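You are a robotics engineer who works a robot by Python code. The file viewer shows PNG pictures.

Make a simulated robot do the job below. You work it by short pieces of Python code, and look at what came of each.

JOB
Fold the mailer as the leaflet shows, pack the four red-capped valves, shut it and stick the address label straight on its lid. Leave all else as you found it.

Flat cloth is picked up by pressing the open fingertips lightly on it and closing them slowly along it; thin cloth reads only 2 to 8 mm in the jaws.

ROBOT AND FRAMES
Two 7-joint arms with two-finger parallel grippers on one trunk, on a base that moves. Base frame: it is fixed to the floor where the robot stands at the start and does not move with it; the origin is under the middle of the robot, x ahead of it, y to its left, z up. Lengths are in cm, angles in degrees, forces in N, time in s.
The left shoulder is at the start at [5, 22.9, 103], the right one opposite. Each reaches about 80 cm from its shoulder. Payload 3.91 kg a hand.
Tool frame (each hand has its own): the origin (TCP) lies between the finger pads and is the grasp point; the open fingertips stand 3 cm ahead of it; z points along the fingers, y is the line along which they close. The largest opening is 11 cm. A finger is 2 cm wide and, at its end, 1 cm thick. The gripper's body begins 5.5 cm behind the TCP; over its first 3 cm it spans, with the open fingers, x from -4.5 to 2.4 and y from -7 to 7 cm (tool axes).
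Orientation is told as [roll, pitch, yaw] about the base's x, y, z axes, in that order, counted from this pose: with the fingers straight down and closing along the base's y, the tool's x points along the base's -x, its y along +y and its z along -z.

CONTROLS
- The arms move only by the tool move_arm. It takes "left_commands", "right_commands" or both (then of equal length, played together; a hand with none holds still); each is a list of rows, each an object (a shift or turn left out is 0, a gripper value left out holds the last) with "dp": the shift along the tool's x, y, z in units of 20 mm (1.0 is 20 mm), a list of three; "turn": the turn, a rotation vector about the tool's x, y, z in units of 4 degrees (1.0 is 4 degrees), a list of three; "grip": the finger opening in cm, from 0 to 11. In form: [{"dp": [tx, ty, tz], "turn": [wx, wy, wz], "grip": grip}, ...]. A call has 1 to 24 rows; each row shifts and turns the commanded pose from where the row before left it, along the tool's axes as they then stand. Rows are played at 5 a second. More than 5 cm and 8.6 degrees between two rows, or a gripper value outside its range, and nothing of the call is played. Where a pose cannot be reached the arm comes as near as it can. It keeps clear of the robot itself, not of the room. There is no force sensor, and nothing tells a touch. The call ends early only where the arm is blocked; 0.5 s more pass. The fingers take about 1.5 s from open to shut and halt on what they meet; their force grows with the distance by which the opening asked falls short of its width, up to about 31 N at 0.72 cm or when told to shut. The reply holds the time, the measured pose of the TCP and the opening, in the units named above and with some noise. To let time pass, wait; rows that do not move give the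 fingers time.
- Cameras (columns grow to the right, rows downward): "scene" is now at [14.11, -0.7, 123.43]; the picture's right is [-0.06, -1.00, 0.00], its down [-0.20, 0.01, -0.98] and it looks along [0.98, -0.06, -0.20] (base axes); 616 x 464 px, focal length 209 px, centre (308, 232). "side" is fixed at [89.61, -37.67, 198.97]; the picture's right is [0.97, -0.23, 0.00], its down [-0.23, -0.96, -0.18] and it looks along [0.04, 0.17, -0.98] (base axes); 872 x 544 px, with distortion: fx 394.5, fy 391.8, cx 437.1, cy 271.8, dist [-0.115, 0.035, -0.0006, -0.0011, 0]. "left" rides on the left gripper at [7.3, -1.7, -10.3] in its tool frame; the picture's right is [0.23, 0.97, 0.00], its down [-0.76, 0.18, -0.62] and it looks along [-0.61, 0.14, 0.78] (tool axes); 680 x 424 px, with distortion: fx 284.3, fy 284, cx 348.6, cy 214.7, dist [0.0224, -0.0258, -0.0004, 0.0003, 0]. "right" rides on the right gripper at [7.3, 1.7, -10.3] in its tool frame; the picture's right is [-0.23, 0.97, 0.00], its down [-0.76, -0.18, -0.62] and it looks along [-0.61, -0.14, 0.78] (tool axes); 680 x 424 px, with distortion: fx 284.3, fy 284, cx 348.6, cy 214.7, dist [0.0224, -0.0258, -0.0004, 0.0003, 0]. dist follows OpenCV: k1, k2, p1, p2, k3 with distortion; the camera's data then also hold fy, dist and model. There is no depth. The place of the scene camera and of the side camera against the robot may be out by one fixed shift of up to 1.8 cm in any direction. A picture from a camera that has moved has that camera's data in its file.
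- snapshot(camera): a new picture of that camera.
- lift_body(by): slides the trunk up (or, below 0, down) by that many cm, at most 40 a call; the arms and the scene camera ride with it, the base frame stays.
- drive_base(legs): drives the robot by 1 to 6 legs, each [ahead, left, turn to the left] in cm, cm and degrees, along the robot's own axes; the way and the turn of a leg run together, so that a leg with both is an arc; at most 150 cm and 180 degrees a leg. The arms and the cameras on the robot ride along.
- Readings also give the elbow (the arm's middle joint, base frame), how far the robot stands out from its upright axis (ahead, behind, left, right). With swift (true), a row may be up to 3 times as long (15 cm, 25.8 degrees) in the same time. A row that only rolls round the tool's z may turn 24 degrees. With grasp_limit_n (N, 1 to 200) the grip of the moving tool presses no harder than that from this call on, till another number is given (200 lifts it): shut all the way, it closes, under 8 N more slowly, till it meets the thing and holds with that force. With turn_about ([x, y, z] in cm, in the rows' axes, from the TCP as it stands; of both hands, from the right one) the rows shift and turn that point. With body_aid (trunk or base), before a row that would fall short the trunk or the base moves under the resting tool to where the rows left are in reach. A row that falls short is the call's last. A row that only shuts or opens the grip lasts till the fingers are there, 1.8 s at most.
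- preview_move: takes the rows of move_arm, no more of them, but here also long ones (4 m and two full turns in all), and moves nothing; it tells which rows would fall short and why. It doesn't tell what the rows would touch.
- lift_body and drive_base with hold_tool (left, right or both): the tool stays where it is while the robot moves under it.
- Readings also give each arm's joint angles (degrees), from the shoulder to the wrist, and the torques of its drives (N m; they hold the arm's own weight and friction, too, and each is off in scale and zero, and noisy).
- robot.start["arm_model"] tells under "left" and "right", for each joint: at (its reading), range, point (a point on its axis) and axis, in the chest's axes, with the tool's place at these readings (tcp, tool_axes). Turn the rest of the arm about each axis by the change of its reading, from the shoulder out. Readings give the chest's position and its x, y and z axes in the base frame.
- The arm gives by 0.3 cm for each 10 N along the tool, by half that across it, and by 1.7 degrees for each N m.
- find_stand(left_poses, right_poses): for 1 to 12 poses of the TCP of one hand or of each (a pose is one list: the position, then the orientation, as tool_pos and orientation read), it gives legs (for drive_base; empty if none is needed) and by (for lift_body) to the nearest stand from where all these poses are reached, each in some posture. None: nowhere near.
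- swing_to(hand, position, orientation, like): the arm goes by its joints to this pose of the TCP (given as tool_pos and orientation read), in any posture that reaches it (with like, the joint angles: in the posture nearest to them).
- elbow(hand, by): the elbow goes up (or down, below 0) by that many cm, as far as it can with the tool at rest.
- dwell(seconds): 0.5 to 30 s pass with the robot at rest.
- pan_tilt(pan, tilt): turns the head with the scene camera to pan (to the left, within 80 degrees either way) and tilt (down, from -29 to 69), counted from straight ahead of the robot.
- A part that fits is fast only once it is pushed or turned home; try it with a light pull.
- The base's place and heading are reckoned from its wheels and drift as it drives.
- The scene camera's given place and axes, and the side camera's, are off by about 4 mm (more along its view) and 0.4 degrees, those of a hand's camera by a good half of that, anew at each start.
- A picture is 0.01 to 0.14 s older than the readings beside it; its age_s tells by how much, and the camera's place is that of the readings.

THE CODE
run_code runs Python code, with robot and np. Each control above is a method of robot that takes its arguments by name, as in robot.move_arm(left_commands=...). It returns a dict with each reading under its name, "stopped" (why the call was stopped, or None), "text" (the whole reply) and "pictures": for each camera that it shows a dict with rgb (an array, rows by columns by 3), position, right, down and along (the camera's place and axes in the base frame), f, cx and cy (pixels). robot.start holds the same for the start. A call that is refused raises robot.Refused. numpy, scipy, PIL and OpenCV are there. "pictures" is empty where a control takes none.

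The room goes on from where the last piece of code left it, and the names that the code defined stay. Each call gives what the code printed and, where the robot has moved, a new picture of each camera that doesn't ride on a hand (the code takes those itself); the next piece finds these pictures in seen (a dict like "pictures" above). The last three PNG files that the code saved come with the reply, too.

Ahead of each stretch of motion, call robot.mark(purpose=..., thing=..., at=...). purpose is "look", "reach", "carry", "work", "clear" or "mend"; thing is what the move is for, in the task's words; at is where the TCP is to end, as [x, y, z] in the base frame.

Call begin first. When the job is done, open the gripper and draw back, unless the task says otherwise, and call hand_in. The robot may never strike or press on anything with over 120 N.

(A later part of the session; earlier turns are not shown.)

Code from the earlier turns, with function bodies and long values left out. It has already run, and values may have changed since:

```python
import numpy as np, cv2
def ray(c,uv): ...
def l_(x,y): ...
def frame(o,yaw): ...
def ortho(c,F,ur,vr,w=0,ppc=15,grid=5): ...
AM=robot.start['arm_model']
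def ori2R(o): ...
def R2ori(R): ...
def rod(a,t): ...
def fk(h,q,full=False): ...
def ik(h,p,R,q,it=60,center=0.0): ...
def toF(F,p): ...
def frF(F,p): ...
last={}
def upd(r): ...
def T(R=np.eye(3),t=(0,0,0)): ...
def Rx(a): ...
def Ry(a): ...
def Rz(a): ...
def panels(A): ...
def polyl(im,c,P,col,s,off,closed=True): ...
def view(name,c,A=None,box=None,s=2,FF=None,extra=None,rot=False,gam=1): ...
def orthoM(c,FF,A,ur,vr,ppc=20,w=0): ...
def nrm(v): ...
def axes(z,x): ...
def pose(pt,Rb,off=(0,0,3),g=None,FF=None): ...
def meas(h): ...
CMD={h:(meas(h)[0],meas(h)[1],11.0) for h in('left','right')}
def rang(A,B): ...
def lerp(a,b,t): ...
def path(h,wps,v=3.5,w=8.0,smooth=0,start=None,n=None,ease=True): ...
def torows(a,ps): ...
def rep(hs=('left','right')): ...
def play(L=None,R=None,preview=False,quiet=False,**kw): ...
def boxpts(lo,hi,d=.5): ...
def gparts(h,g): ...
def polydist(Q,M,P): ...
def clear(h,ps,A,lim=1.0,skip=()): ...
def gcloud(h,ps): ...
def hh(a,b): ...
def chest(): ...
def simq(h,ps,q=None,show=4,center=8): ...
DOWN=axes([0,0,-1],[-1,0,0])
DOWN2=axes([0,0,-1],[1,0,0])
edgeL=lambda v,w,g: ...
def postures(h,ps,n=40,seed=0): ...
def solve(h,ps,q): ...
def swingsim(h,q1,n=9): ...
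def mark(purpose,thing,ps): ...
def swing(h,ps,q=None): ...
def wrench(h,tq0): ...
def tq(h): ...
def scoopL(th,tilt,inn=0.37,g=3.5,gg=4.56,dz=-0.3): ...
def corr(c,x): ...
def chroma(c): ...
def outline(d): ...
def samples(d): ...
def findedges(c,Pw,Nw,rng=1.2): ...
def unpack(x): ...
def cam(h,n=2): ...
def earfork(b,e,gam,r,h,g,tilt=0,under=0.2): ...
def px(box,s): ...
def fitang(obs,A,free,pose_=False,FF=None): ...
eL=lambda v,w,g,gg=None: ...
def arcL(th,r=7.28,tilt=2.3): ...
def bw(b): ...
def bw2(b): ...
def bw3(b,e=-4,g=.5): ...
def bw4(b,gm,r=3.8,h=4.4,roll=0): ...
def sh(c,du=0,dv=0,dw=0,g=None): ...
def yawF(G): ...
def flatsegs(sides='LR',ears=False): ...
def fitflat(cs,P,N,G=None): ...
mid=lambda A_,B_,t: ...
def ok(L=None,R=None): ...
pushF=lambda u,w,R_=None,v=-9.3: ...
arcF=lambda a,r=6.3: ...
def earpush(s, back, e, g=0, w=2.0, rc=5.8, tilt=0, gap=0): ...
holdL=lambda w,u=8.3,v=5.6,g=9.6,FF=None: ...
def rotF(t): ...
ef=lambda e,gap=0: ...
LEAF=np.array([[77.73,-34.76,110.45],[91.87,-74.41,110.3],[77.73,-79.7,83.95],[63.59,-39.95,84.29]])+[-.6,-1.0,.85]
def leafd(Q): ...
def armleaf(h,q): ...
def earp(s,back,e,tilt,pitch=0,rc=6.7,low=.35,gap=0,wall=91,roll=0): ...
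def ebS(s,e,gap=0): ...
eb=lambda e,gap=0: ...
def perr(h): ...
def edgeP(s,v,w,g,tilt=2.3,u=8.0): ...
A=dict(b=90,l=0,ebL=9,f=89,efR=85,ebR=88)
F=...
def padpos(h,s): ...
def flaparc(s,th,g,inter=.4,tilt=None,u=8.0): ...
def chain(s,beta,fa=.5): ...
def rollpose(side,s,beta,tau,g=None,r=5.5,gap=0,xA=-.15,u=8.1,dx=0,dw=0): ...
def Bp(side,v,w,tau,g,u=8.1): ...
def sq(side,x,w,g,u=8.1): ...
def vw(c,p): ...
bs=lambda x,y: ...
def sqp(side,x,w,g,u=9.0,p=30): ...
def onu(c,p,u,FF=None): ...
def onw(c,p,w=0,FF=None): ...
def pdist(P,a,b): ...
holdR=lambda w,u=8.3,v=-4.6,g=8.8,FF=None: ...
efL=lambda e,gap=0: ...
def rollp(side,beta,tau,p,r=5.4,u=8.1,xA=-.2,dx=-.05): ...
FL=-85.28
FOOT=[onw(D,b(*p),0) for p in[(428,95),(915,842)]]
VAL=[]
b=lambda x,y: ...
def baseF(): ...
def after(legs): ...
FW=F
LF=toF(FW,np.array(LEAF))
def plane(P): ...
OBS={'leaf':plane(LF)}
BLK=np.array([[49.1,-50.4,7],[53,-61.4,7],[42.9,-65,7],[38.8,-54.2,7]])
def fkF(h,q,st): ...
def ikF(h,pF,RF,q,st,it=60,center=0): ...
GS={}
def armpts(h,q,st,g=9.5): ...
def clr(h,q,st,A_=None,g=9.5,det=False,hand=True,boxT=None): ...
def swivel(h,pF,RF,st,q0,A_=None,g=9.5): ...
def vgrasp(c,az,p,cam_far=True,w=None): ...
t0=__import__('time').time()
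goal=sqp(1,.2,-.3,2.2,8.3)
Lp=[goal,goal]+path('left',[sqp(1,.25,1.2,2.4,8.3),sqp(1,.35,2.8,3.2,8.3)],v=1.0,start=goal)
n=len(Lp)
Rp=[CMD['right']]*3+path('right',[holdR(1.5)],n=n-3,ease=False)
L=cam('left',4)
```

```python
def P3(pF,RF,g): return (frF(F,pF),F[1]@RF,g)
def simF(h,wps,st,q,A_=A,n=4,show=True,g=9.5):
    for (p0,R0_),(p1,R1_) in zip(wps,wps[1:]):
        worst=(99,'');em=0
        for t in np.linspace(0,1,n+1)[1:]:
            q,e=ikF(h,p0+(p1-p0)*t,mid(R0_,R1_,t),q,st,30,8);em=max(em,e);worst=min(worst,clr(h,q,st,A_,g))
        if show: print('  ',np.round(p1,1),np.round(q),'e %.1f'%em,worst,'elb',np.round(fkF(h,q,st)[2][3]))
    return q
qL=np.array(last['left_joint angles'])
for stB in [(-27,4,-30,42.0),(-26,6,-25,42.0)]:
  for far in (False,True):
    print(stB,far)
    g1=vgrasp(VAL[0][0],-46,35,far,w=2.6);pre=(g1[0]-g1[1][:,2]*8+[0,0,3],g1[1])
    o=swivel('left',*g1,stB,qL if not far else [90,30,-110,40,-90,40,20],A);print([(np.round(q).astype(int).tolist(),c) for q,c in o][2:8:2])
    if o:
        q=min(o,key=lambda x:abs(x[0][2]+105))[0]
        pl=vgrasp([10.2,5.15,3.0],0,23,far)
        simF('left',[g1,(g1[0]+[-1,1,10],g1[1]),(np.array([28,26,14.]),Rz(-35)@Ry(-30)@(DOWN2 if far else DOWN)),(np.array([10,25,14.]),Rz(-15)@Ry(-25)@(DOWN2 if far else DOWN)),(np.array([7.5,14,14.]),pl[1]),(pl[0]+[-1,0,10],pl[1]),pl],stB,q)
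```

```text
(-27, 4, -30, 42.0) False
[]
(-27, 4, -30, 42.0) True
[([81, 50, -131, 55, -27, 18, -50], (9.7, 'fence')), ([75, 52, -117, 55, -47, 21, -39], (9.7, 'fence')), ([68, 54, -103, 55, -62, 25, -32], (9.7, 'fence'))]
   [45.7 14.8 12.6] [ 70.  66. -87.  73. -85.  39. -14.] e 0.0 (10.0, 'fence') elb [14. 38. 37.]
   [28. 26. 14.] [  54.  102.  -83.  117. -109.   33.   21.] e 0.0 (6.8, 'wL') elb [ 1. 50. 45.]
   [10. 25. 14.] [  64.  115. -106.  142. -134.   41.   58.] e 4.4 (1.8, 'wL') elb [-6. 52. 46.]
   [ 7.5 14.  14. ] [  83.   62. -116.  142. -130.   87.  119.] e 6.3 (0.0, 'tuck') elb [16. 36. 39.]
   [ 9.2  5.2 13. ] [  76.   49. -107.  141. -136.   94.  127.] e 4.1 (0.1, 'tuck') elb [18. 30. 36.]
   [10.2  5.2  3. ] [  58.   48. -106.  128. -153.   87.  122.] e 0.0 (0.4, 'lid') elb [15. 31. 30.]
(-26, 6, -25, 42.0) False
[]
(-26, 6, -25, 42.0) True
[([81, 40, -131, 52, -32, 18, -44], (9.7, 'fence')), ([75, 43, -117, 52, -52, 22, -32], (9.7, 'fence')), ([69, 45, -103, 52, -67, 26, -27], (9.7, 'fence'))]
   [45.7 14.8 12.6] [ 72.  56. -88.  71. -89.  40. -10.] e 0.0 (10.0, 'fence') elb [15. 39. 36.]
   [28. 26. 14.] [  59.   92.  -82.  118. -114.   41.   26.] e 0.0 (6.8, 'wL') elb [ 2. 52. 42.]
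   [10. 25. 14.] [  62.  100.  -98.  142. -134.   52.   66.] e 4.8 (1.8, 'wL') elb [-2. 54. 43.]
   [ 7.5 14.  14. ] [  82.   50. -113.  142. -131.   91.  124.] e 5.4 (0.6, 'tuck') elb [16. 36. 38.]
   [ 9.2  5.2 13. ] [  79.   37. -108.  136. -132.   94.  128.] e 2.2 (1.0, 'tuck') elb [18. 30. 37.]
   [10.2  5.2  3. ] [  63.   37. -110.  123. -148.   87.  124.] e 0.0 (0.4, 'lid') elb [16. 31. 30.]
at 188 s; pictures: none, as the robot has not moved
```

```python
stB=(-27,4,-30,42.0)
g1=vgrasp(VAL[0][0],-46,35,True,w=2.6)
def carry(pF,RF,st0,st1):
    dR=Rz(st1[2]-st0[2]);return np.array([st1[0],st1[1],st1[3]])+dR@(pF-np.array([st0[0],st0[1],st0[3]])),dR@RF
q1=np.array([70,54,-107,55,-58,24,-34.])
up=(np.array([40,21,14.]),g1[1])
q1=simF('left',[g1,up],stB,q1)
for stM in [(-28,-14,20,42.0),(-28,-18,30,42.0),(-28,-22,40,42.0)]:
    print(stM);c0=carry(*up,stB,stM);print('  carried',c0[0])
    pl=vgrasp([10.4,5.15,3.0],0,31,True)
    simF('left',[c0,(np.array([12,28,15.]),Rz(0)@Ry(-33)@DOWN2),(np.array([8.5,14,14.]),pl[1]),(pl[0]+[-1,0,10],pl[1]),pl],stM,q1)
    g2=vgrasp(VAL[1][0],-110.2,0,False,w=3.2)
    o=swivel('right',*g2,stM,[80,30,-110,80,-90,70,0],A);print('  V2',[(np.round(q).astype(int).tolist(),c,int(fkF('right',q,stM)[2][3][2])) for q,c in o][2:8:2])
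    o=swivel('right',*vgrasp([7.3,5.15,3.3],0,8,False),stM,[80,30,-110,80,-90,70,-80],A);print('  FL',[(np.round(q).astype(int).tolist(),c,int(fkF('right',q,stM)[2][3][2])) for q,c in o][2:8:2])
```

```text
[40. 21. 14.] [ 68.  82. -88.  89. -85.  36. -13.] e 0.0 (11.4, 'fence') elb [ 9. 45. 40.]
(-28, -14, 20, 42.0)
  carried [ 2.04 48.25 14.  ]
   [12. 28. 15.] [  66.   61.  -81.  107. -122.   53.   32.] e 0.0 (4.8, 'wL') elb [-26.  39.  36.]
   [ 8.5 14.  14. ] [  64.   49.  -84.  123. -138.   69.   59.] e 0.0 (3.2, 'wL') elb [-21.  37.  33.]
   [ 9.4  5.2 13. ] [  70.   33.  -95.  120. -142.   75.   74.] e 0.0 (2.8, 'tuck') elb [-13.  32.  33.]
   [10.4  5.2  3. ] [  62.   29. -102.  107. -153.   64.   76.] e 0.0 (2.0, 'lid') elb [-13.  30.  28.]
  V2 [([91, 56, -131, 82, -82, 51, -27], (2.3, 'leaf'), 41), ([82, 59, -117, 82, -89, 56, -27], (1.1, 'leaf'), 38), ([73, 61, -103, 82, -95, 61, -27], (-0.2, 'leaf'), 36)]
  FL [([91, -10, -131, 83, -92, 52, -64], (3.5, 'tuck'), 41), ([81, -2, -117, 83, -105, 66, -67], (2.0, 'tuck'), 36), ([69, 2, -103, 83, -118, 77, -72], (2.6, 'tuck'), 30)]
(-28, -18, 30, 42.0)
  carried [-9.22 48.52 14.  ]
   [12. 28. 15.] [  71.   47.  -83.   92. -113.   52.   18.] e 0.0 (4.8, 'wL') elb [-28.  34.  35.]
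   [ 8.5 14.  14. ] [  69.   41.  -87.  112. -131.   63.   47.] e 0.0 (3.2, 'wL') elb [-25.  32.  33.]
   [ 9.4  5.2 13. ] [  72.   28.  -95.  112. -137.   68.   63.] e 0.0 (2.8, 'tuck') elb [-19.  29.  33.]
   [10.4  5.2  3. ] [  63.   24. -100.   99. -148.   57.   64.] e 0.0 (2.0, 'lid') elb [-19.  27.  28.]
  V2 [([92, 69, -131, 90, -89, 51, -18], (2.9, 'leaf'), 41), ([82, 71, -117, 90, -94, 55, -19], (2.0, 'leaf'), 39), ([71, 72, -103, 90, -97, 59, -19], (1.0, 'leaf'), 37)]
  FL [([91, -4, -131, 83, -92, 53, -60], (2.5, 'tuck'), 41), ([81, 3, -117, 83, -104, 66, -62], (0.6, 'tuck'), 36), ([71, 6, -103, 83, -116, 77, -66], (0.9, 'tuck'), 31)]
(-28, -22, 40, 42.0)
  carried [-21.06  46.77  14.  ]
   [12. 28. 15.] [  74.   31.  -84.   73. -104.   51.    2.] e 0.0 (4.8, 'wL') elb [-28.  27.  35.]
   [ 8.5 14.  14. ] [  73.   31.  -90.   99. -123.   57.   35.] e 0.0 (3.2, 'wL') elb [-28.  27.  34.]
   [ 9.4  5.2 13. ] [  74.   21.  -95.  102. -131.   62.   51.] e 0.0 (2.8, 'tuck') elb [-23.  24.  34.]
   [10.4  5.2  3. ] [  64.   17.  -99.   89. -140.   51.   50.] e 0.0 (2.0, 'lid') elb [-23.  21.  28.]
  V2 [([92, 81, -131, 97, -95, 52, -12], (3.5, 'leaf'), 40), ([80, 82, -117, 97, -97, 54, -12], (3.0, 'leaf'), 40), ([68, 83, -103, 97, -98, 56, -12], (2.5, 'leaf'), 39)]
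  FL [([91, 2, -131, 83, -91, 54, -56], (1.7, 'tuck'), 41), ([82, 8, -117, 83, -103, 65, -58], (-0.5, 'tuck'), 36), ([72, 12, -103, 83, -114, 76, -62], (-0.5, 'tuck'), 31)]
at 188 s; pictures: none, as the robot has not moved
```

```python
def best(h,pr,st,q0,js=(-117,-100)):
    o=swivel(h,*pr,st,q0,A);o=[x for x in o if js[0]-4<=x[0][2]<=js[1]+4]
    return min([c for q,c in o]) if o else (-9,'none')
g2=vgrasp(VAL[1][0],-110.2,18,False,w=3.0);FLp=vgrasp([7.0,5.15,3.2],0,14,False);BLp=vgrasp([10.4,5.15,3.0],0,31,True)
for ub in(-27,-31):
  for vb in(-6,-12,-18):
    for hd in(5,20,35):
        st=(ub,vb,hd,42.)
        print(st,best('right',g2,st,[80,50,-110,80,-90,60,-20]),best('right',FLp,st,[80,10,-110,80,-100,70,-70]),best('left',BLp,st,[62,29,-102,107,-150,64,76]))
```

```text
(-27, -6, 5, 42.0) (2.5, 'leaf') (4.4, 'tuck') (1.9, 'lid')
(-27, -6, 20, 42.0) (2.0, 'leaf') (0.4, 'tuck') (2.0, 'lid')
(-27, -6, 35, 42.0) (4.1, 'leaf') (-3.3, 'tuck') (2.0, 'lid')
(-27, -12, 5, 42.0) (0.7, 'leaf') (5.7, 'tuck') (2.0, 'lid')
(-27, -12, 20, 42.0) (0.8, 'leaf') (1.6, 'tuck') (2.0, 'lid')
(-27, -12, 35, 42.0) (2.9, 'leaf') (-2.2, 'tuck') (2.0, 'lid')
(-27, -18, 5, 42.0) (-1.2, 'leaf') (-9, 'none') (2.0, 'lid')
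(-27, -18, 20, 42.0) (0.5, 'leaf') (3.6, 'tuck') (2.0, 'lid')
(-27, -18, 35, 42.0) (2.8, 'leaf') (-0.5, 'tuck') (2.0, 'lid')
(-31, -6, 5, 42.0) (5.4, 'leaf') (6.1, 'lid') (2.0, 'lid')
(-31, -6, 20, 42.0) (3.2, 'leaf') (3.0, 'tuck') (2.0, 'lid')
(-31, -6, 35, 42.0) (4.3, 'leaf') (-0.7, 'tuck') (2.0, 'lid')
(-31, -12, 5, 42.0) (3.4, 'leaf') (6.1, 'lid') (2.0, 'lid')
(-31, -12, 20, 42.0) (1.3, 'leaf') (4.1, 'tuck') (2.0, 'lid')
(-31, -12, 35, 42.0) (2.6, 'leaf') (0.3, 'tuck') (2.0, 'lid')
(-31, -18, 5, 42.0) (2.3, 'leaf') (-9, 'none') (2.0, 'lid')
(-31, -18, 20, 42.0) (0.1, 'leaf') (6.0, 'tuck') (2.0, 'lid')
(-31, -18, 35, 42.0) (1.7, 'leaf') (1.9, 'tuck') (2.0, 'lid')
at 188 s; pictures: none, as the robot has not moved
```

```python
def resync(r=None):
    if r is not None: upd(r)
    for h in('left','right'):
        p,R_,g=meas(h);CMD[h]=(p,R_,CMD[h][2])
def stand():
    u,v,h=baseF();return (u,v,h,last['chest position'][2]-F[0][2])
robot.mark(purpose='clear',thing='folded tray',at=[float(x) for x in CMD['left'][0]+[0,0,8]])
r=robot.lift_body(by=8.0);resync(r);print(stand(),last['trunk travel left (down, up)']);rep()
stA=stand();stB=(-27,4,-30,stA[3]);stM=(-31,-6,5,stA[3])
pre1=(np.array([41,19.6,12.5]),g1[1]);cL=carry(*pre1,stB,stA);print(cL[0])
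def spin(h,pts,yaws,pitches,gs,azs=None):
    return [P3(np.array(p,float),Rz(0 if azs is None else azs[i])@Ry(-pitches[i])@Rz(yaws[i])@DOWN,gs[i]) for i,p in enumerate(pts)]
az=-46-stB[2]+stA[2]
wl=spin('left',[[6,18,17],[5,27,17],[8,35,15],cL[0]],[35,85,135,180],[30,31,33,35],[5,7,9,10.6],[0,-6,-12,az])
Lp=path('left',wl,v=3,w=8.3,smooth=1)
wr=spin('right',[[3,-9,19],[-2,-14,22],[-4,-17,22]],[0,0,0],[24,20,18],[9,10,10.6],[-30,-75,-112])
Rp=path('right',wr,v=3,w=8.3,smooth=1,n=len(Lp)-3)
print(len(Lp),len(Rp));good=ok(Lp,Rp)
def simP(h,Ps,st=None,q=None,A_=None,k=3):
    st=st or stand();q=np.array(last[h+'_joint angles'] if q is None else q,float)
    for i,p in enumerate(Ps):
        q,e=ikF(h,toF(F,p[0]),F[1].T@p[1],q,st,30,8)
        if i%k==k-1 or i==len(Ps)-1: print(' ',h[0],i,np.round(toF(F,p[0]),1),np.round(q),'e%.1f'%e,clr(h,q,st,A_ or A,p[2]),np.round(fkF(h,q,st)[2][3]))
    return q
qLe=simP('left',Lp);qRe=simP('right',Rp)
print([hh(Lp[i],Rp[min(i,len(Rp)-1)]) for i in range(0,len(Lp),2)])
for t in np.linspace(0,1,5):
    st=tuple(np.array(stA)*(1-t)+np.array(stB)*t);print(np.round(st),clr('left',qLe,st,A),clr('right',qRe,st,A))
```

```text
(np.float64(-37.193309249149436), np.float64(-3.077682324355268), np.float64(-2.4804672169049056), np.float64(42.4021802779304)) [-49.6, 0.7]
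left tip [ 9.19 11.97 10.99] err [0. 0. 0.] rot [0. 0. 0.] gap 3.23 /3.20 q [  85.   47. -110.  123. -138.   71.  -88.] tq [11.57 -0.15  6.47  0.56 -0.08  0.18 -0.07]
right tip [ 9.26 -4.68  9.79] err [0. 0. 0.] rot [0. 0. 0.] gap 8.8 /8.80 q [  90.   12. -115.  104. -125.   69.  -79.] tq [13.57  0.71  5.4   0.05 -0.24  0.21  0.  ]
[15.9  42.18 12.5 ]
22 19
every row is in reach
  l 2 [ 6.7 15.5 15.6] [  77.   56.  -97.  127. -137.   74.  -77.] e0.0 (6.4, 'wL') [-12.  43.  38.]
  l 5 [ 5.8 19.9 16.9] [  71.   67.  -88.  130. -135.   71.  -62.] e0.0 (6.5, 'wL') [-17.  47.  38.]
  l 8 [ 5.3 24.7 17. ] [  62.   77.  -80.  130. -132.   63.  -48.] e0.0 (7.8, 'wL') [-22.  49.  39.]
  l 11 [ 5.8 29.2 16.4] [  55.   84.  -74.  126. -127.   54.  -33.] e0.0 (10.9, 'wL') [-26.  50.  40.]
  l 14 [ 7.6 33.5 15.4] [  50.   87.  -70.  118. -120.   44.  -21.] e0.0 (13.6, 'wL') [-27.  50.  41.]
  l 17 [11.1 37.8 14. ] [  47.   84.  -67.  104. -107.   39.  -14.] e0.0 (16.2, 'wL') [-26.  50.  39.]
  l 20 [15.3 41.7 12.7] [ 47.  77. -64.  88. -93.  39. -12.] e0.0 (17.8, 'wL') [-23.  49.  37.]
  l 21 [15.9 42.2 12.5] [ 47.  76. -64.  85. -91.  39. -12.] e0.0 (17.7, 'wL') [-23.  49.  37.]
  r 2 [ 5.3 -7.  16. ] [  92.   14. -110.  109. -119.   81.  -65.] e0.0 (7.6, 'lid') [ -3. -33.  43.]
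  r 5 [ 2.6 -9.5 19. ] [  99.   15. -110.  113. -107.   85.  -46.] e0.0 (9.1, 'lid') [ -4. -33.  47.]
  r 8 [  0.3 -11.7  20.6] [ 104.   16. -112.  115.  -96.   87.  -30.] e0.0 (9.7, 'lid') [ -4. -34.  49.]
  r 11 [ -1.6 -13.7  21.6] [ 107.   18. -112.  117.  -88.   88.  -14.] e0.0 (10.9, 'wR') [ -5. -35.  50.]
  r 14 [ -2.9 -15.4  22. ] [ 107.   22. -112.  117.  -82.   88.    1.] e0.0 (12.0, 'tuck') [ -6. -37.  50.]
  r 17 [ -3.9 -16.8  22. ] [ 106.   26. -112.  118.  -79.   88.   14.] e0.0 (11.7, 'tuck') [ -6. -39.  50.]
  r 18 [ -4. -17.  22.] [ 106.   27. -111.  118.  -78.   89.   16.] e0.0 (11.4, 'tuck') [ -6. -40.  49.]
[5.9, 8.0, 8.3, 10.0, 12.9, 17.3, 21.9, 27.7, 34.6, 40.1, 43.0]
[-37.  -3.  -2.  42.] (18.2, 'wL') (11.4, 'tuck')
[-35.  -1.  -9.  42.] (14.2, 'wL') (9.5, 'tuck')
[-32.   0. -16.  42.] (12.5, 'wL') (8.5, 'tuck')
[-30.   2. -23.  42.] (13.2, 'wL') (8.9, 'tuck')
[-27.   4. -30.  42.] (15.4, 'fence') (10.1, 'tuck')
at 190 s; pictures: scene, side
```

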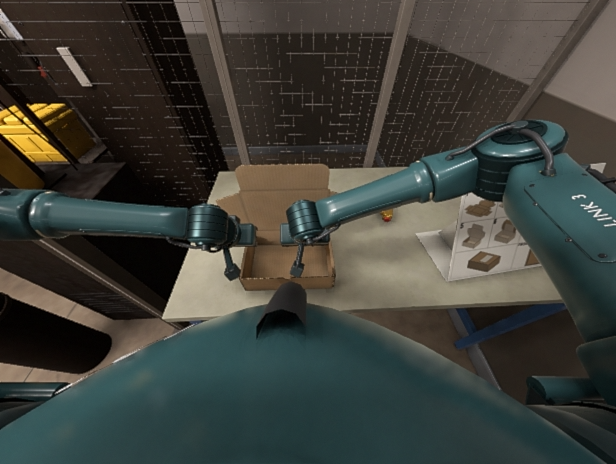

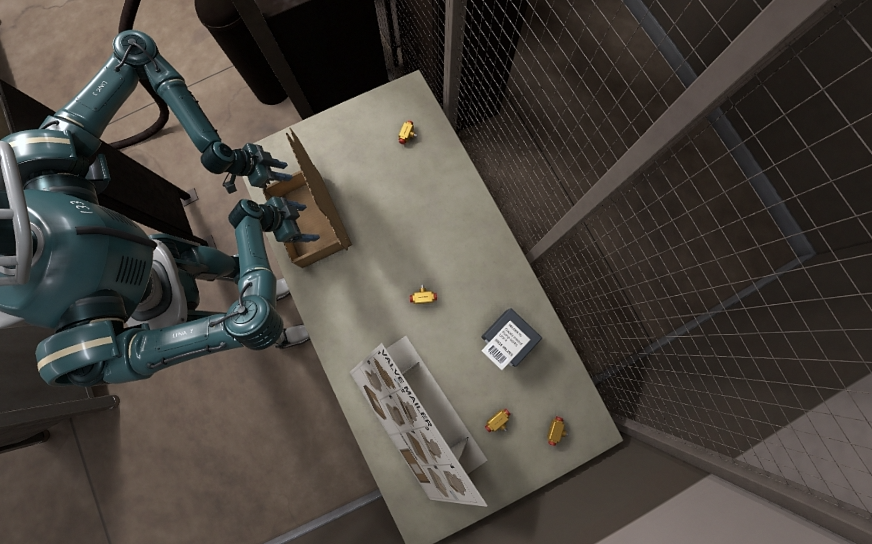

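```python
D=cam('side',3);S=cam('scene',3)
for n,p in {'screen foot1':(193,197),'screen foot2':(210,243),'bottle foot':(272,100),'bench':(118,400),'bench2':(45,435)}.items(): print(n,onw(D,p,FL))
view('a.png',S,None,(0,200,330,464),4,gam=.55);
print(onw(S,(205,322),FL),onw(S,(168,322),FL))
```

```text
screen foot1 [-61.98  80.94 -85.28]
screen foot2 [-61.54  50.85 -85.28]
bottle foot [  0.23 117.63 -85.28]
bench [-137.58   -6.48  -85.28]
bench2 [-180.45   -6.82  -85.28]
[ 18.29  60.99 -85.28] [ 19.12  85.09 -85.28]
at 190 s; pictures: a.png
```

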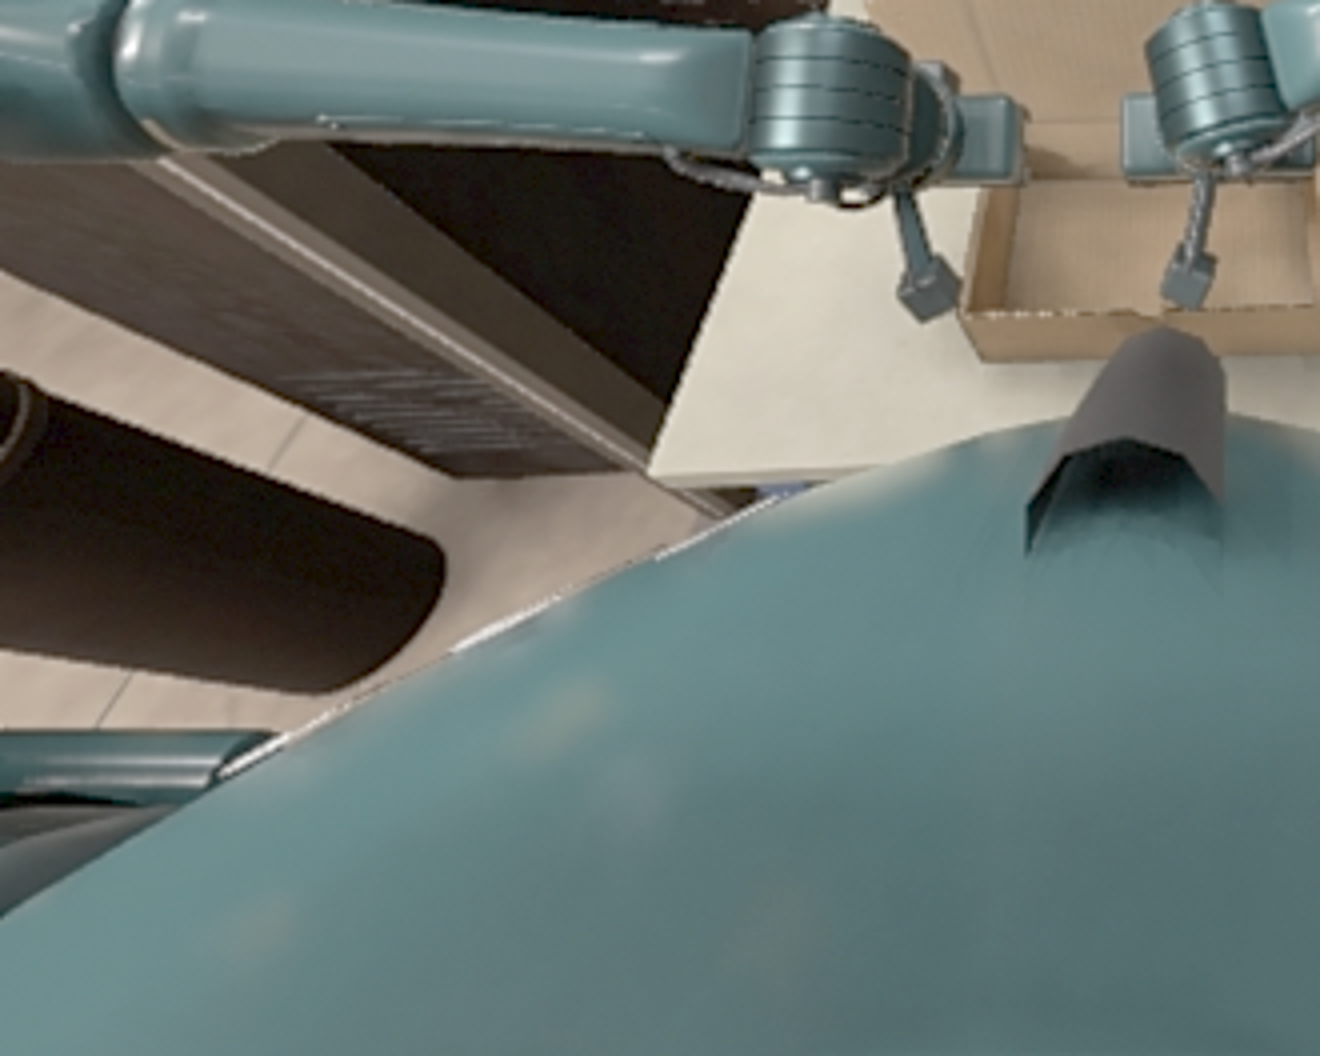

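```python
def azline(c,p):
    o,d=ray(c,np.array(p,float));o=toF(F,o);d=F[1].T@d;return o[:2],d[:2]/np.linalg.norm(d[:2])
def inter2(a,b_):
    t=np.linalg.solve(np.c_[a[1],-b_[1]],b_[0]-a[0]);return a[0]+a[1]*t[0]
b=lambda x,y:(x/4-.5,200+y/4-.5)
view('a.png',D,None,(180,0,460,170),5,gam=.5)
for ps in[(165,160),(330,148)]:
  for pd in[(233,2),(256,2)]:
    print(ps,pd,inter2(azline(S,b(*ps)),azline(D,pd)))
print(onw(S,b(450,478),FL),onw(S,b(640,470),FL),onw(S,b(735,515),FL))
```

```text
(165, 160) (233, 2) [14.45 73.61]
(165, 160) (256, 2) [20.38 84.92]
(330, 148) (233, 2) [15.56 62.68]
(330, 148) (256, 2) [21.04 71.43]
[ 22.3  122.62 -85.28] [ 22.53  91.96 -85.28] [ 14.89  73.82 -85.28]
at 190 s; pictures: a.png
```

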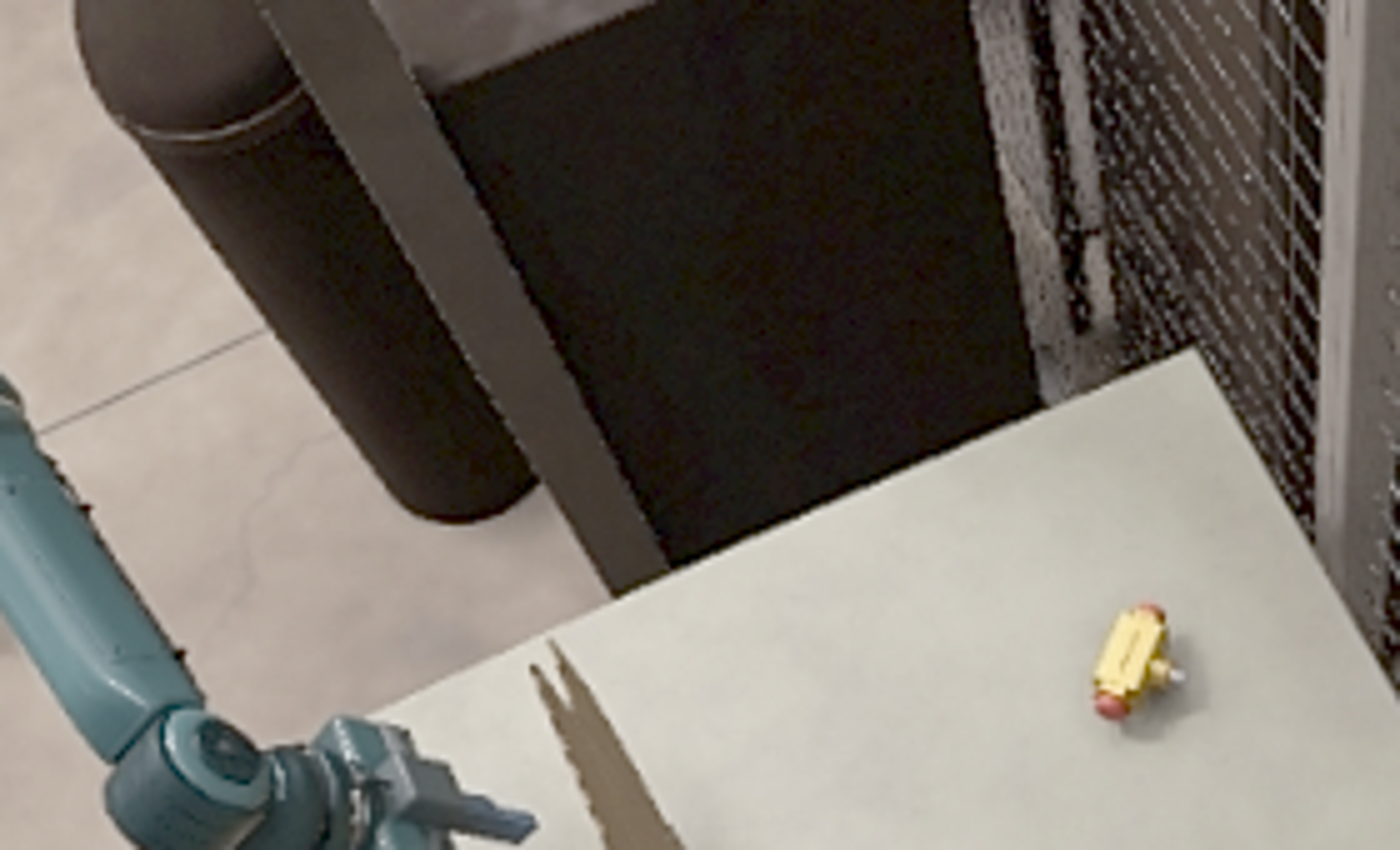

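```python
def legto(st):
    u,v,h=baseF();th=st[2]-h;d=Rz(-h-th/2)[:2,:2]@np.array([st[0]-u,st[1]-v])
    if abs(th)>1e-3: d*=np.radians(th/2)/np.sin(np.radians(th/2))
    return [float(d[0]),float(d[1]),float(th)]
def drive(st,**kw):
    lg=legto(st);r=robot.drive_base(legs=[lg],**kw);resync(r);print('leg',np.round(lg,1),'now',np.round(stand(),1),'t',last['t'])
    if r.get('stopped'): print(r['text'])
    return r
mark('reach','left valve',P3(*pre1,10.6))
play(Lp,Rp);print(toF(F,np.array(last['left_elbow'])),toF(F,np.array(last['right_elbow'])))
qL_,qR_=np.array(last['left_joint angles']),np.array(last['right_joint angles'])
cs=[min(clr('left',qL_,tuple(np.array(stand())*(1-t)+np.array(stB)*t),A),clr('right',qR_,tuple(np.array(stand())*(1-t)+np.array(stB)*t),A)) for t in np.linspace(0,1,6)];print(cs)
if min(cs)[0]>4:
    drive(stB);rep()
    L=cam('left',4);S=cam('scene',4)
    view('a.png',L,A,None,2);view('b.png',S,A,None,2)
```

```text
t 194.8 rows 22 chest z 128.06
left tip [17.4  41.75 10.12] err [-0.14  0.1   0.08] rot [ 0.23 -0.08  0.27] gap 10.53 /10.60 q [ 70.  78. -93.  86. -86.  33. -11.] tq [ 8.96  3.2   7.02 -0.89  0.4  -0.37  0.1 ]
right tip [ -4.46 -17.79  19.17] err [-0.11  0.06  0.02] rot [ 0.13  0.05 -0.31] gap 10.63 /10.60 q [  95.   30. -100.  119.  -84.   98.   18.] tq [12.07 -0.01  4.86 -0.45  0.13  0.29  0.03]
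[-21.88  48.98  39.89] [ -6.11 -41.12  44.45]
[(11.7, 'tuck'), (10.2, 'tuck'), (9.1, 'tuck'), (8.9, 'tuck'), (9.5, 'tuck'), (10.4, 'tuck')]
leg [  7.9   9.7 -27.5] now [-26.6   4.1 -30.2  42.7] t 196.9
left tip [42.18 18.51 10.18] err [0. 0. 0.] rot [0. 0. 0.] gap 10.53 /10.60 q [ 70.  78. -93.  86. -86.  33. -11.] tq [ 8.66  3.33  6.76 -0.87  0.38 -0.41  0.03]
right tip [ -4.91 -24.34  19.11] err [0. 0. 0.] rot [0. 0. 0.] gap 10.63 /10.60 q [  95.   30. -100.  119.  -84.   98.   18.] tq [11.96 -0.36  4.85 -0.41  0.14  0.29  0.02]
at 197 s; pictures: scene, side, a.png, b.png
```

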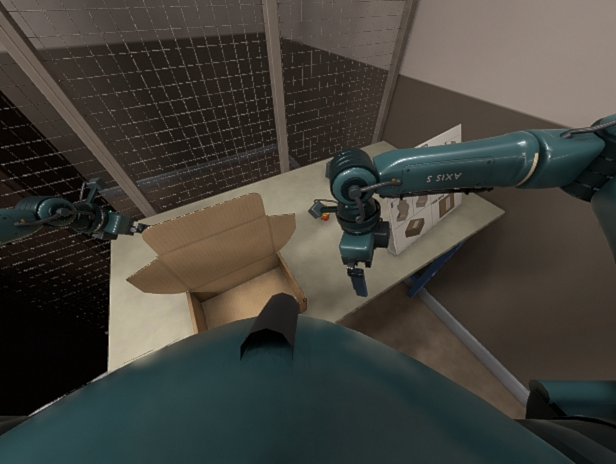

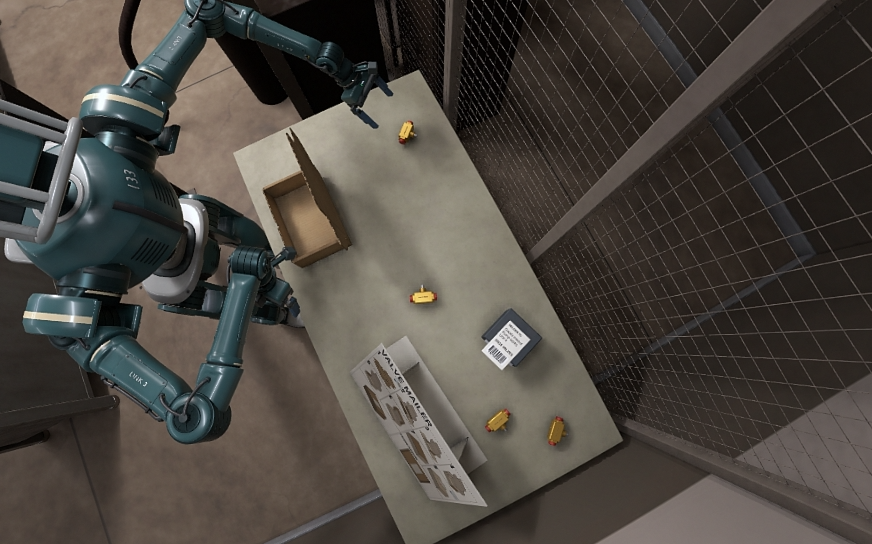

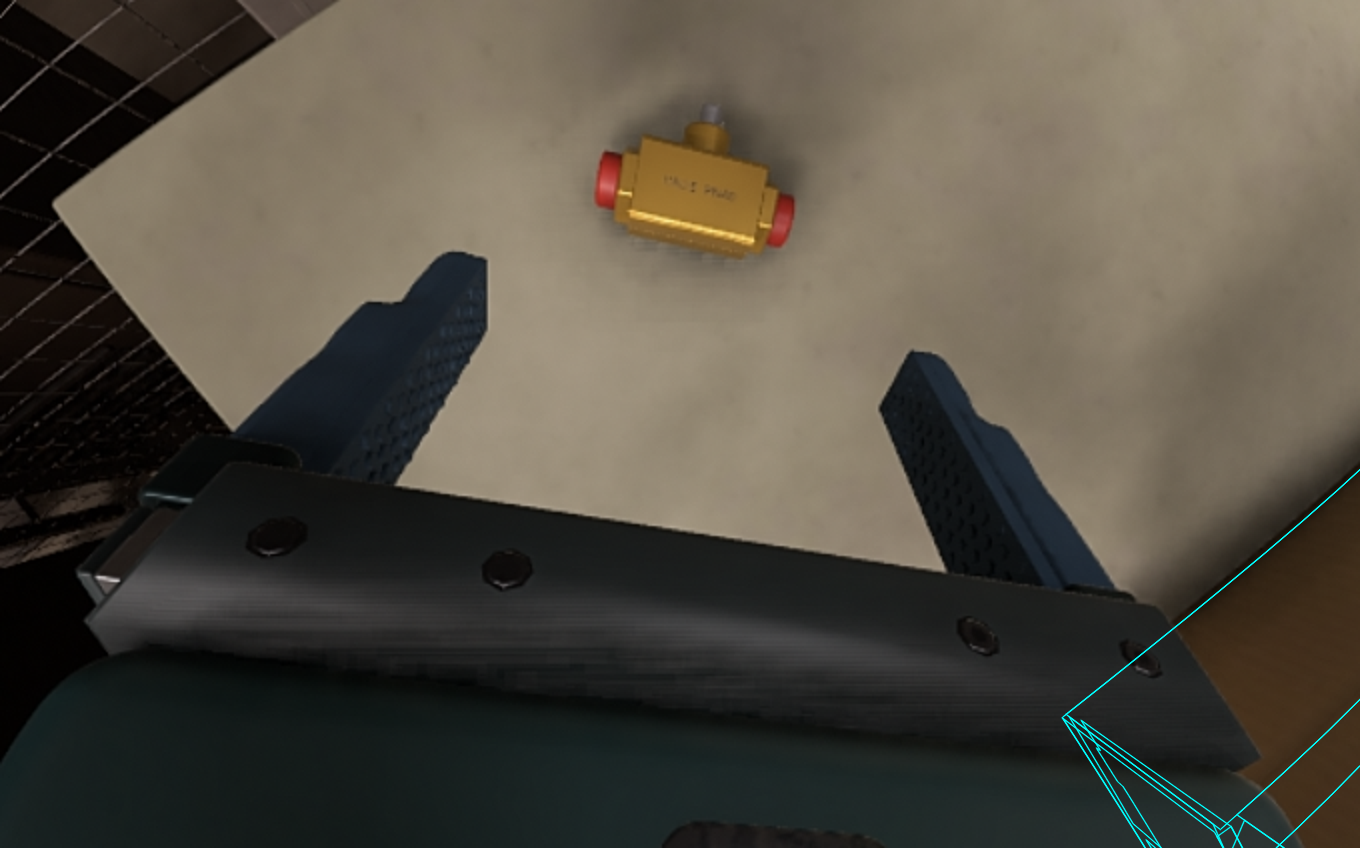

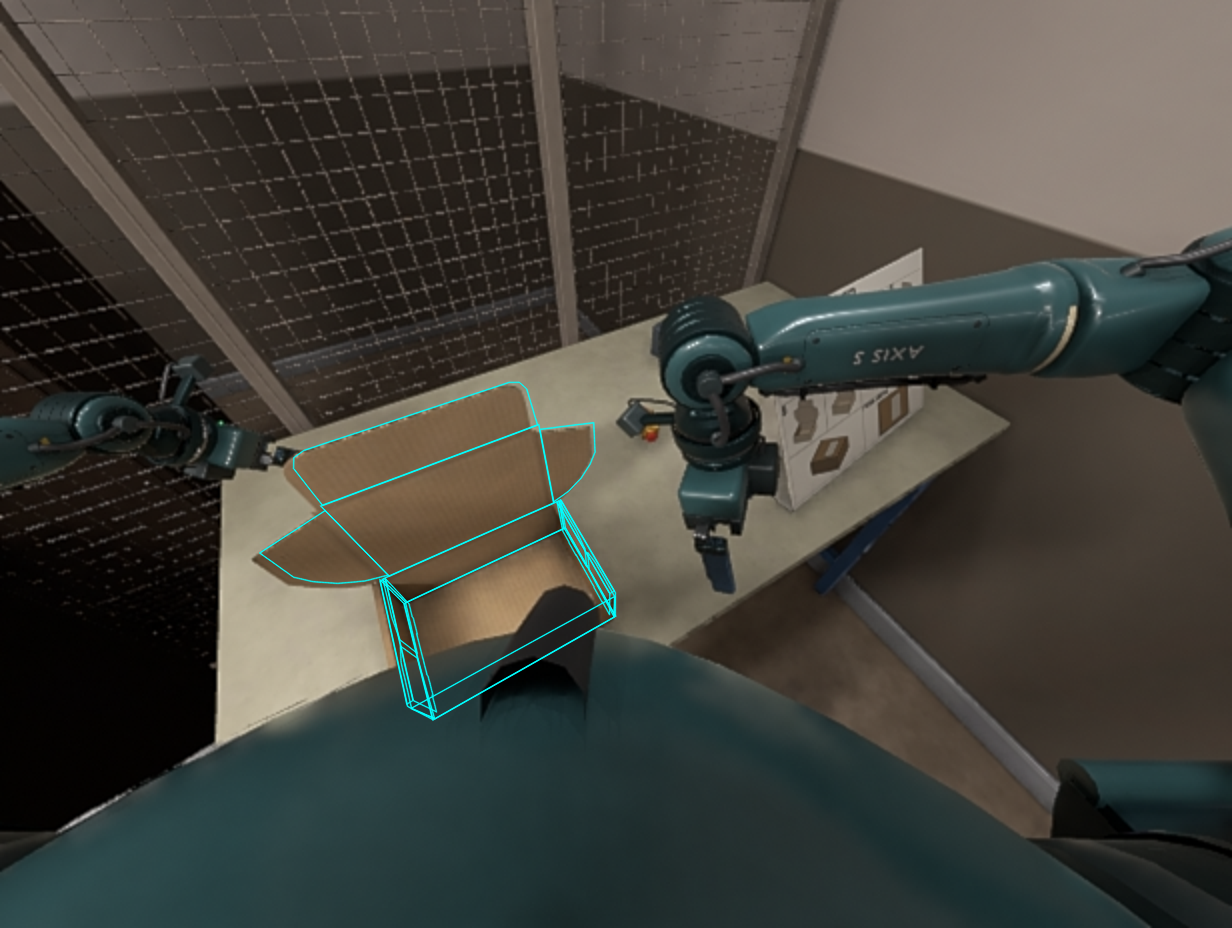

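```python
def redcaps(c,near=None,w=1.5,rad=7,amin=12):
    I=c['rgb'].astype(float);m=((I[...,0]>1.9*I[...,1])&(I[...,0]>1.7*I[...,2])&(I[...,0]>60)).astype(np.uint8)
    n,lab,stt,cen=cv2.connectedComponentsWithStats(m);out=[]
    for i in range(1,n):
        if stt[i,4]<amin: continue
        P=onw(c,cen[i],w)
        if near is None or np.linalg.norm((P-near)[:2])<rad: out.append((P,int(stt[i,4]),cen[i]))
    return sorted(out,key=lambda x:-x[1])
def valve(c,near,w=1.5):
    o=redcaps(c,near,w);print([(np.round(p,2).tolist(),a) for p,a,_ in o]);a,b_=o[0][0],o[1][0];d=a-b_
    print('centre',(a+b_)/2,'caps apart',round(np.linalg.norm(d),2),'axis',round(np.degrees(np.arctan2(d[1],d[0]))%180,1));return (a+b_)/2,np.degrees(np.arctan2(d[1],d[0]))%180
c1,a1=valve(L,VAL[0][0])
view('a.png',L,None,(280,35,420,145),8)
for w in (2.9,3.2):
    print([np.round(onw(L,(x/2-.5,y/2-.5),w),2).tolist() for x,y in[(645,137),(768,168),(755,238),(630,208)]])
print(np.linalg.norm(onw(L,(298,90),1.5)-onw(L,(397,110),1.5)))
```

```text
[([49.12, 16.42, 1.5], 284), ([44.0, 11.43, 1.5], 234)]
centre [46.56 13.93  1.5 ] caps apart 7.15 axis 44.3
[[49.23, 14.64, 2.9], [45.81, 11.32, 2.9], [43.93, 13.22, 2.9], [47.45, 16.6, 2.9]]
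[[49.13, 14.72, 3.2], [45.76, 11.44, 3.2], [43.91, 13.32, 3.2], [47.37, 16.65, 3.2]]
8.138164211792057
at 197 s; pictures: a.png
```

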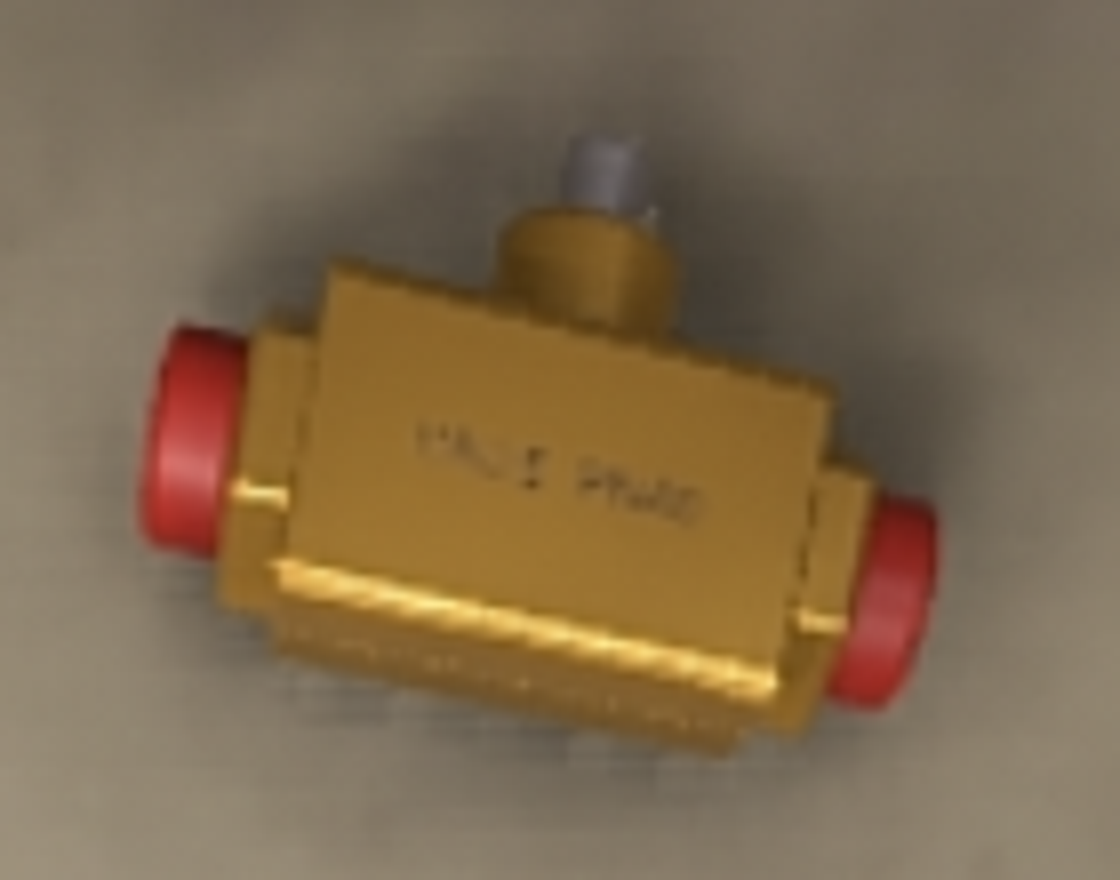

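```python
def gp(c,az,p,far,g,back=2.2,w=1.38):
    Rb=Rz(az)@Ry(-p)@(DOWN2 if far else DOWN);return P3(np.array([c[0],c[1],w])-back*Rb[:,2],Rb,g)
def along(ps,d,g=None,dw=0): return (ps[0]+ps[1][:,2]*d+np.array([0,0,dw]),ps[1],ps[2] if g is None else g)
G1=gp(c1,a1-90,35,True,10.2)
Lp=path('left',[along(G1,-3.5,10.4,1.0),G1],v=2.6,smooth=1)
mark('reach','left valve',G1)
if ok(Lp):
    play(Lp+[along(G1,0,7.0)],quiet=True);rep(['left']);tL1=np.array(last['left_joint torques'])
    L=cam('left',2);view('a.png',L,None,None,1.5)
```

```text
every row is in reach
left tip [46.82 13.46  0.71] err [-0.07 -0.13 -0.02] rot [-0.07 -0.07  0.13] gap 7.8 /7.00 q [ 60.  58. -90.  60. -76.  27. -24.] tq [11.54  3.76  5.81 -0.54  0.42 -0.25  0.13]
at 199 s; pictures: scene, side, a.png
```

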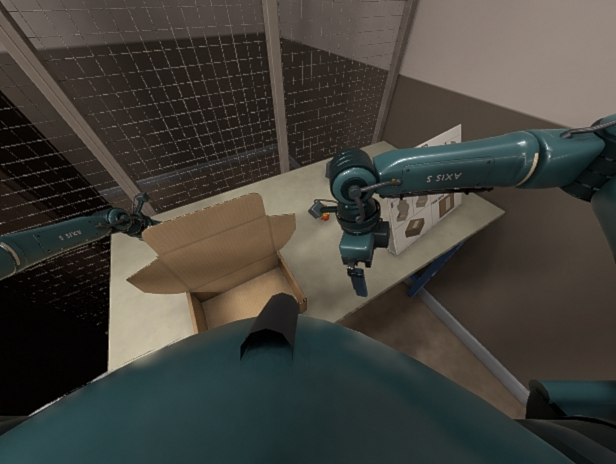

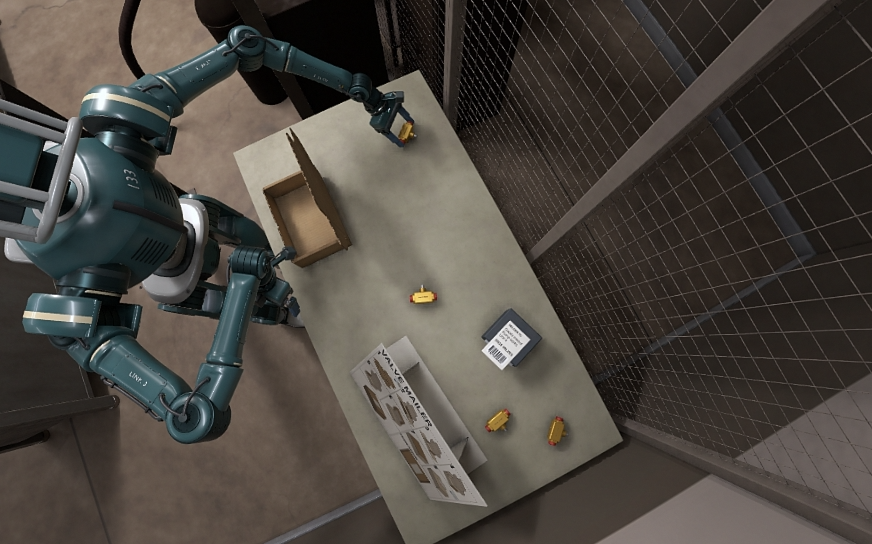

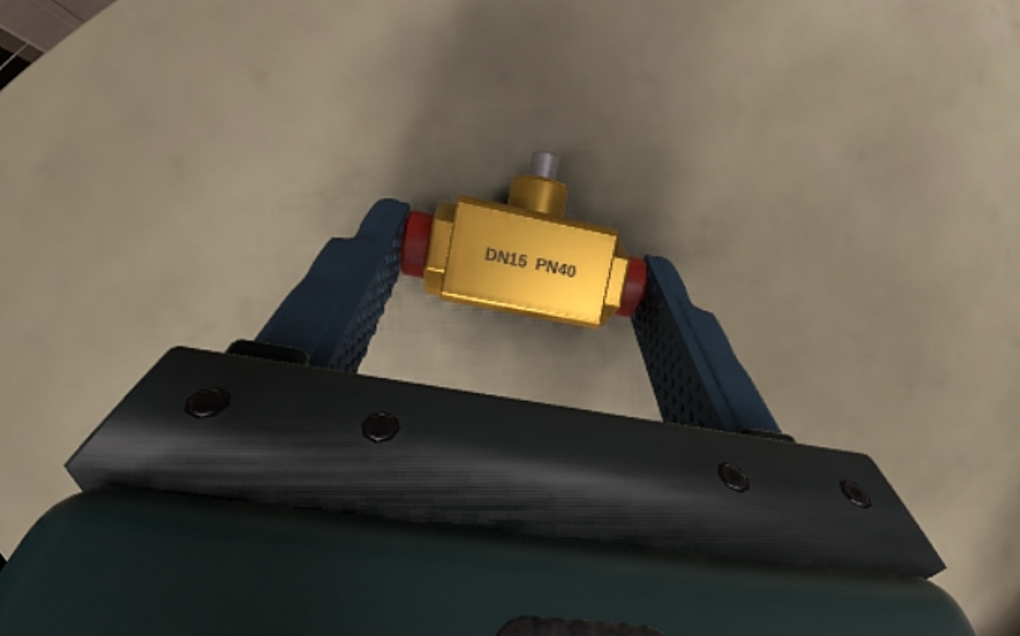

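```python
upL=P3(np.array([40,21,14.]),F[1].T@G1[1],7.0)
Lp=path('left',[along(G1,-1,7.0,4),upL],v=3,smooth=1)
mark('carry','left valve',upL);play(Lp,quiet=True);rep(['left']);print(wrench('left',tL1))
qL_,qR_=np.array(last['left_joint angles']),np.array(last['right_joint angles'])
def sweep(st1,A_=None):
    qL_,qR_=np.array(last['left_joint angles']),np.array(last['right_joint angles'])
    return [min(clr('left',qL_,tuple(np.array(stand())*(1-t)+np.array(st1)*t),A_ or A),clr('right',qR_,tuple(np.array(stand())*(1-t)+np.array(st1)*t),A_ or A)) for t in np.linspace(0,1,7)]
stM=(-31,-6,5,stand()[3]);cs=sweep(stM);print(cs)
if min(cs)[0]>3 and last['left_finger_gap']>7.5:
    robot.mark(purpose='carry',thing='left valve',at=[float(x) for x in frF(F,carry(np.array([40,21,14.]),np.eye(3),stand(),stM)[0])])
    drive(stM);rep()
    L=cam('left',3);R=cam('right',3);S=cam('scene',4)
    view('a.png',L,A,None,1.6);view('b.png',S,A,(150,80,480,350),4);view('c.png',R,A,None,1.6)
```

```text
left tip [41.23 19.71 11.47] err [ 0.03 -0.05 -0.07] rot [-0.04  0.19  0.12] gap 7.8 /7.00 q [ 69.  82. -90.  90. -86.  35. -11.] tq [10.12  2.98  9.14 -1.38  0.47 -0.9  -0.02]
[ 2.48 -0.94  2.27]
[(10.3, 'tuck'), (8.1, 'tuck'), (6.1, 'tuck'), (4.7, 'tuck'), (4.4, 'tuck'), (4.7, 'tuck'), (5.4, 'tuck')]
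leg [ -2.1 -11.   35.2] now [-31.5  -5.8   4.   42.7] t 203.4
left tip [16.36 45.04 11.43] err [0. 0. 0.] rot [0. 0. 0.] gap 7.8 /7.00 q [ 69.  82. -90.  90. -86.  34. -11.] tq [10.75  2.85  9.   -1.13  0.46 -0.85  0.01]
right tip [  2.73 -17.09  19.1 ] err [0. 0. 0.] rot [0. 0. 0.] gap 10.63 /10.60 q [  95.   30. -100.  119.  -84.   98.   18.] tq [11.9   0.49  4.84 -0.2   0.11  0.28  0.05]
at 203 s; pictures: scene, side, a.png, b.png, c.png
```

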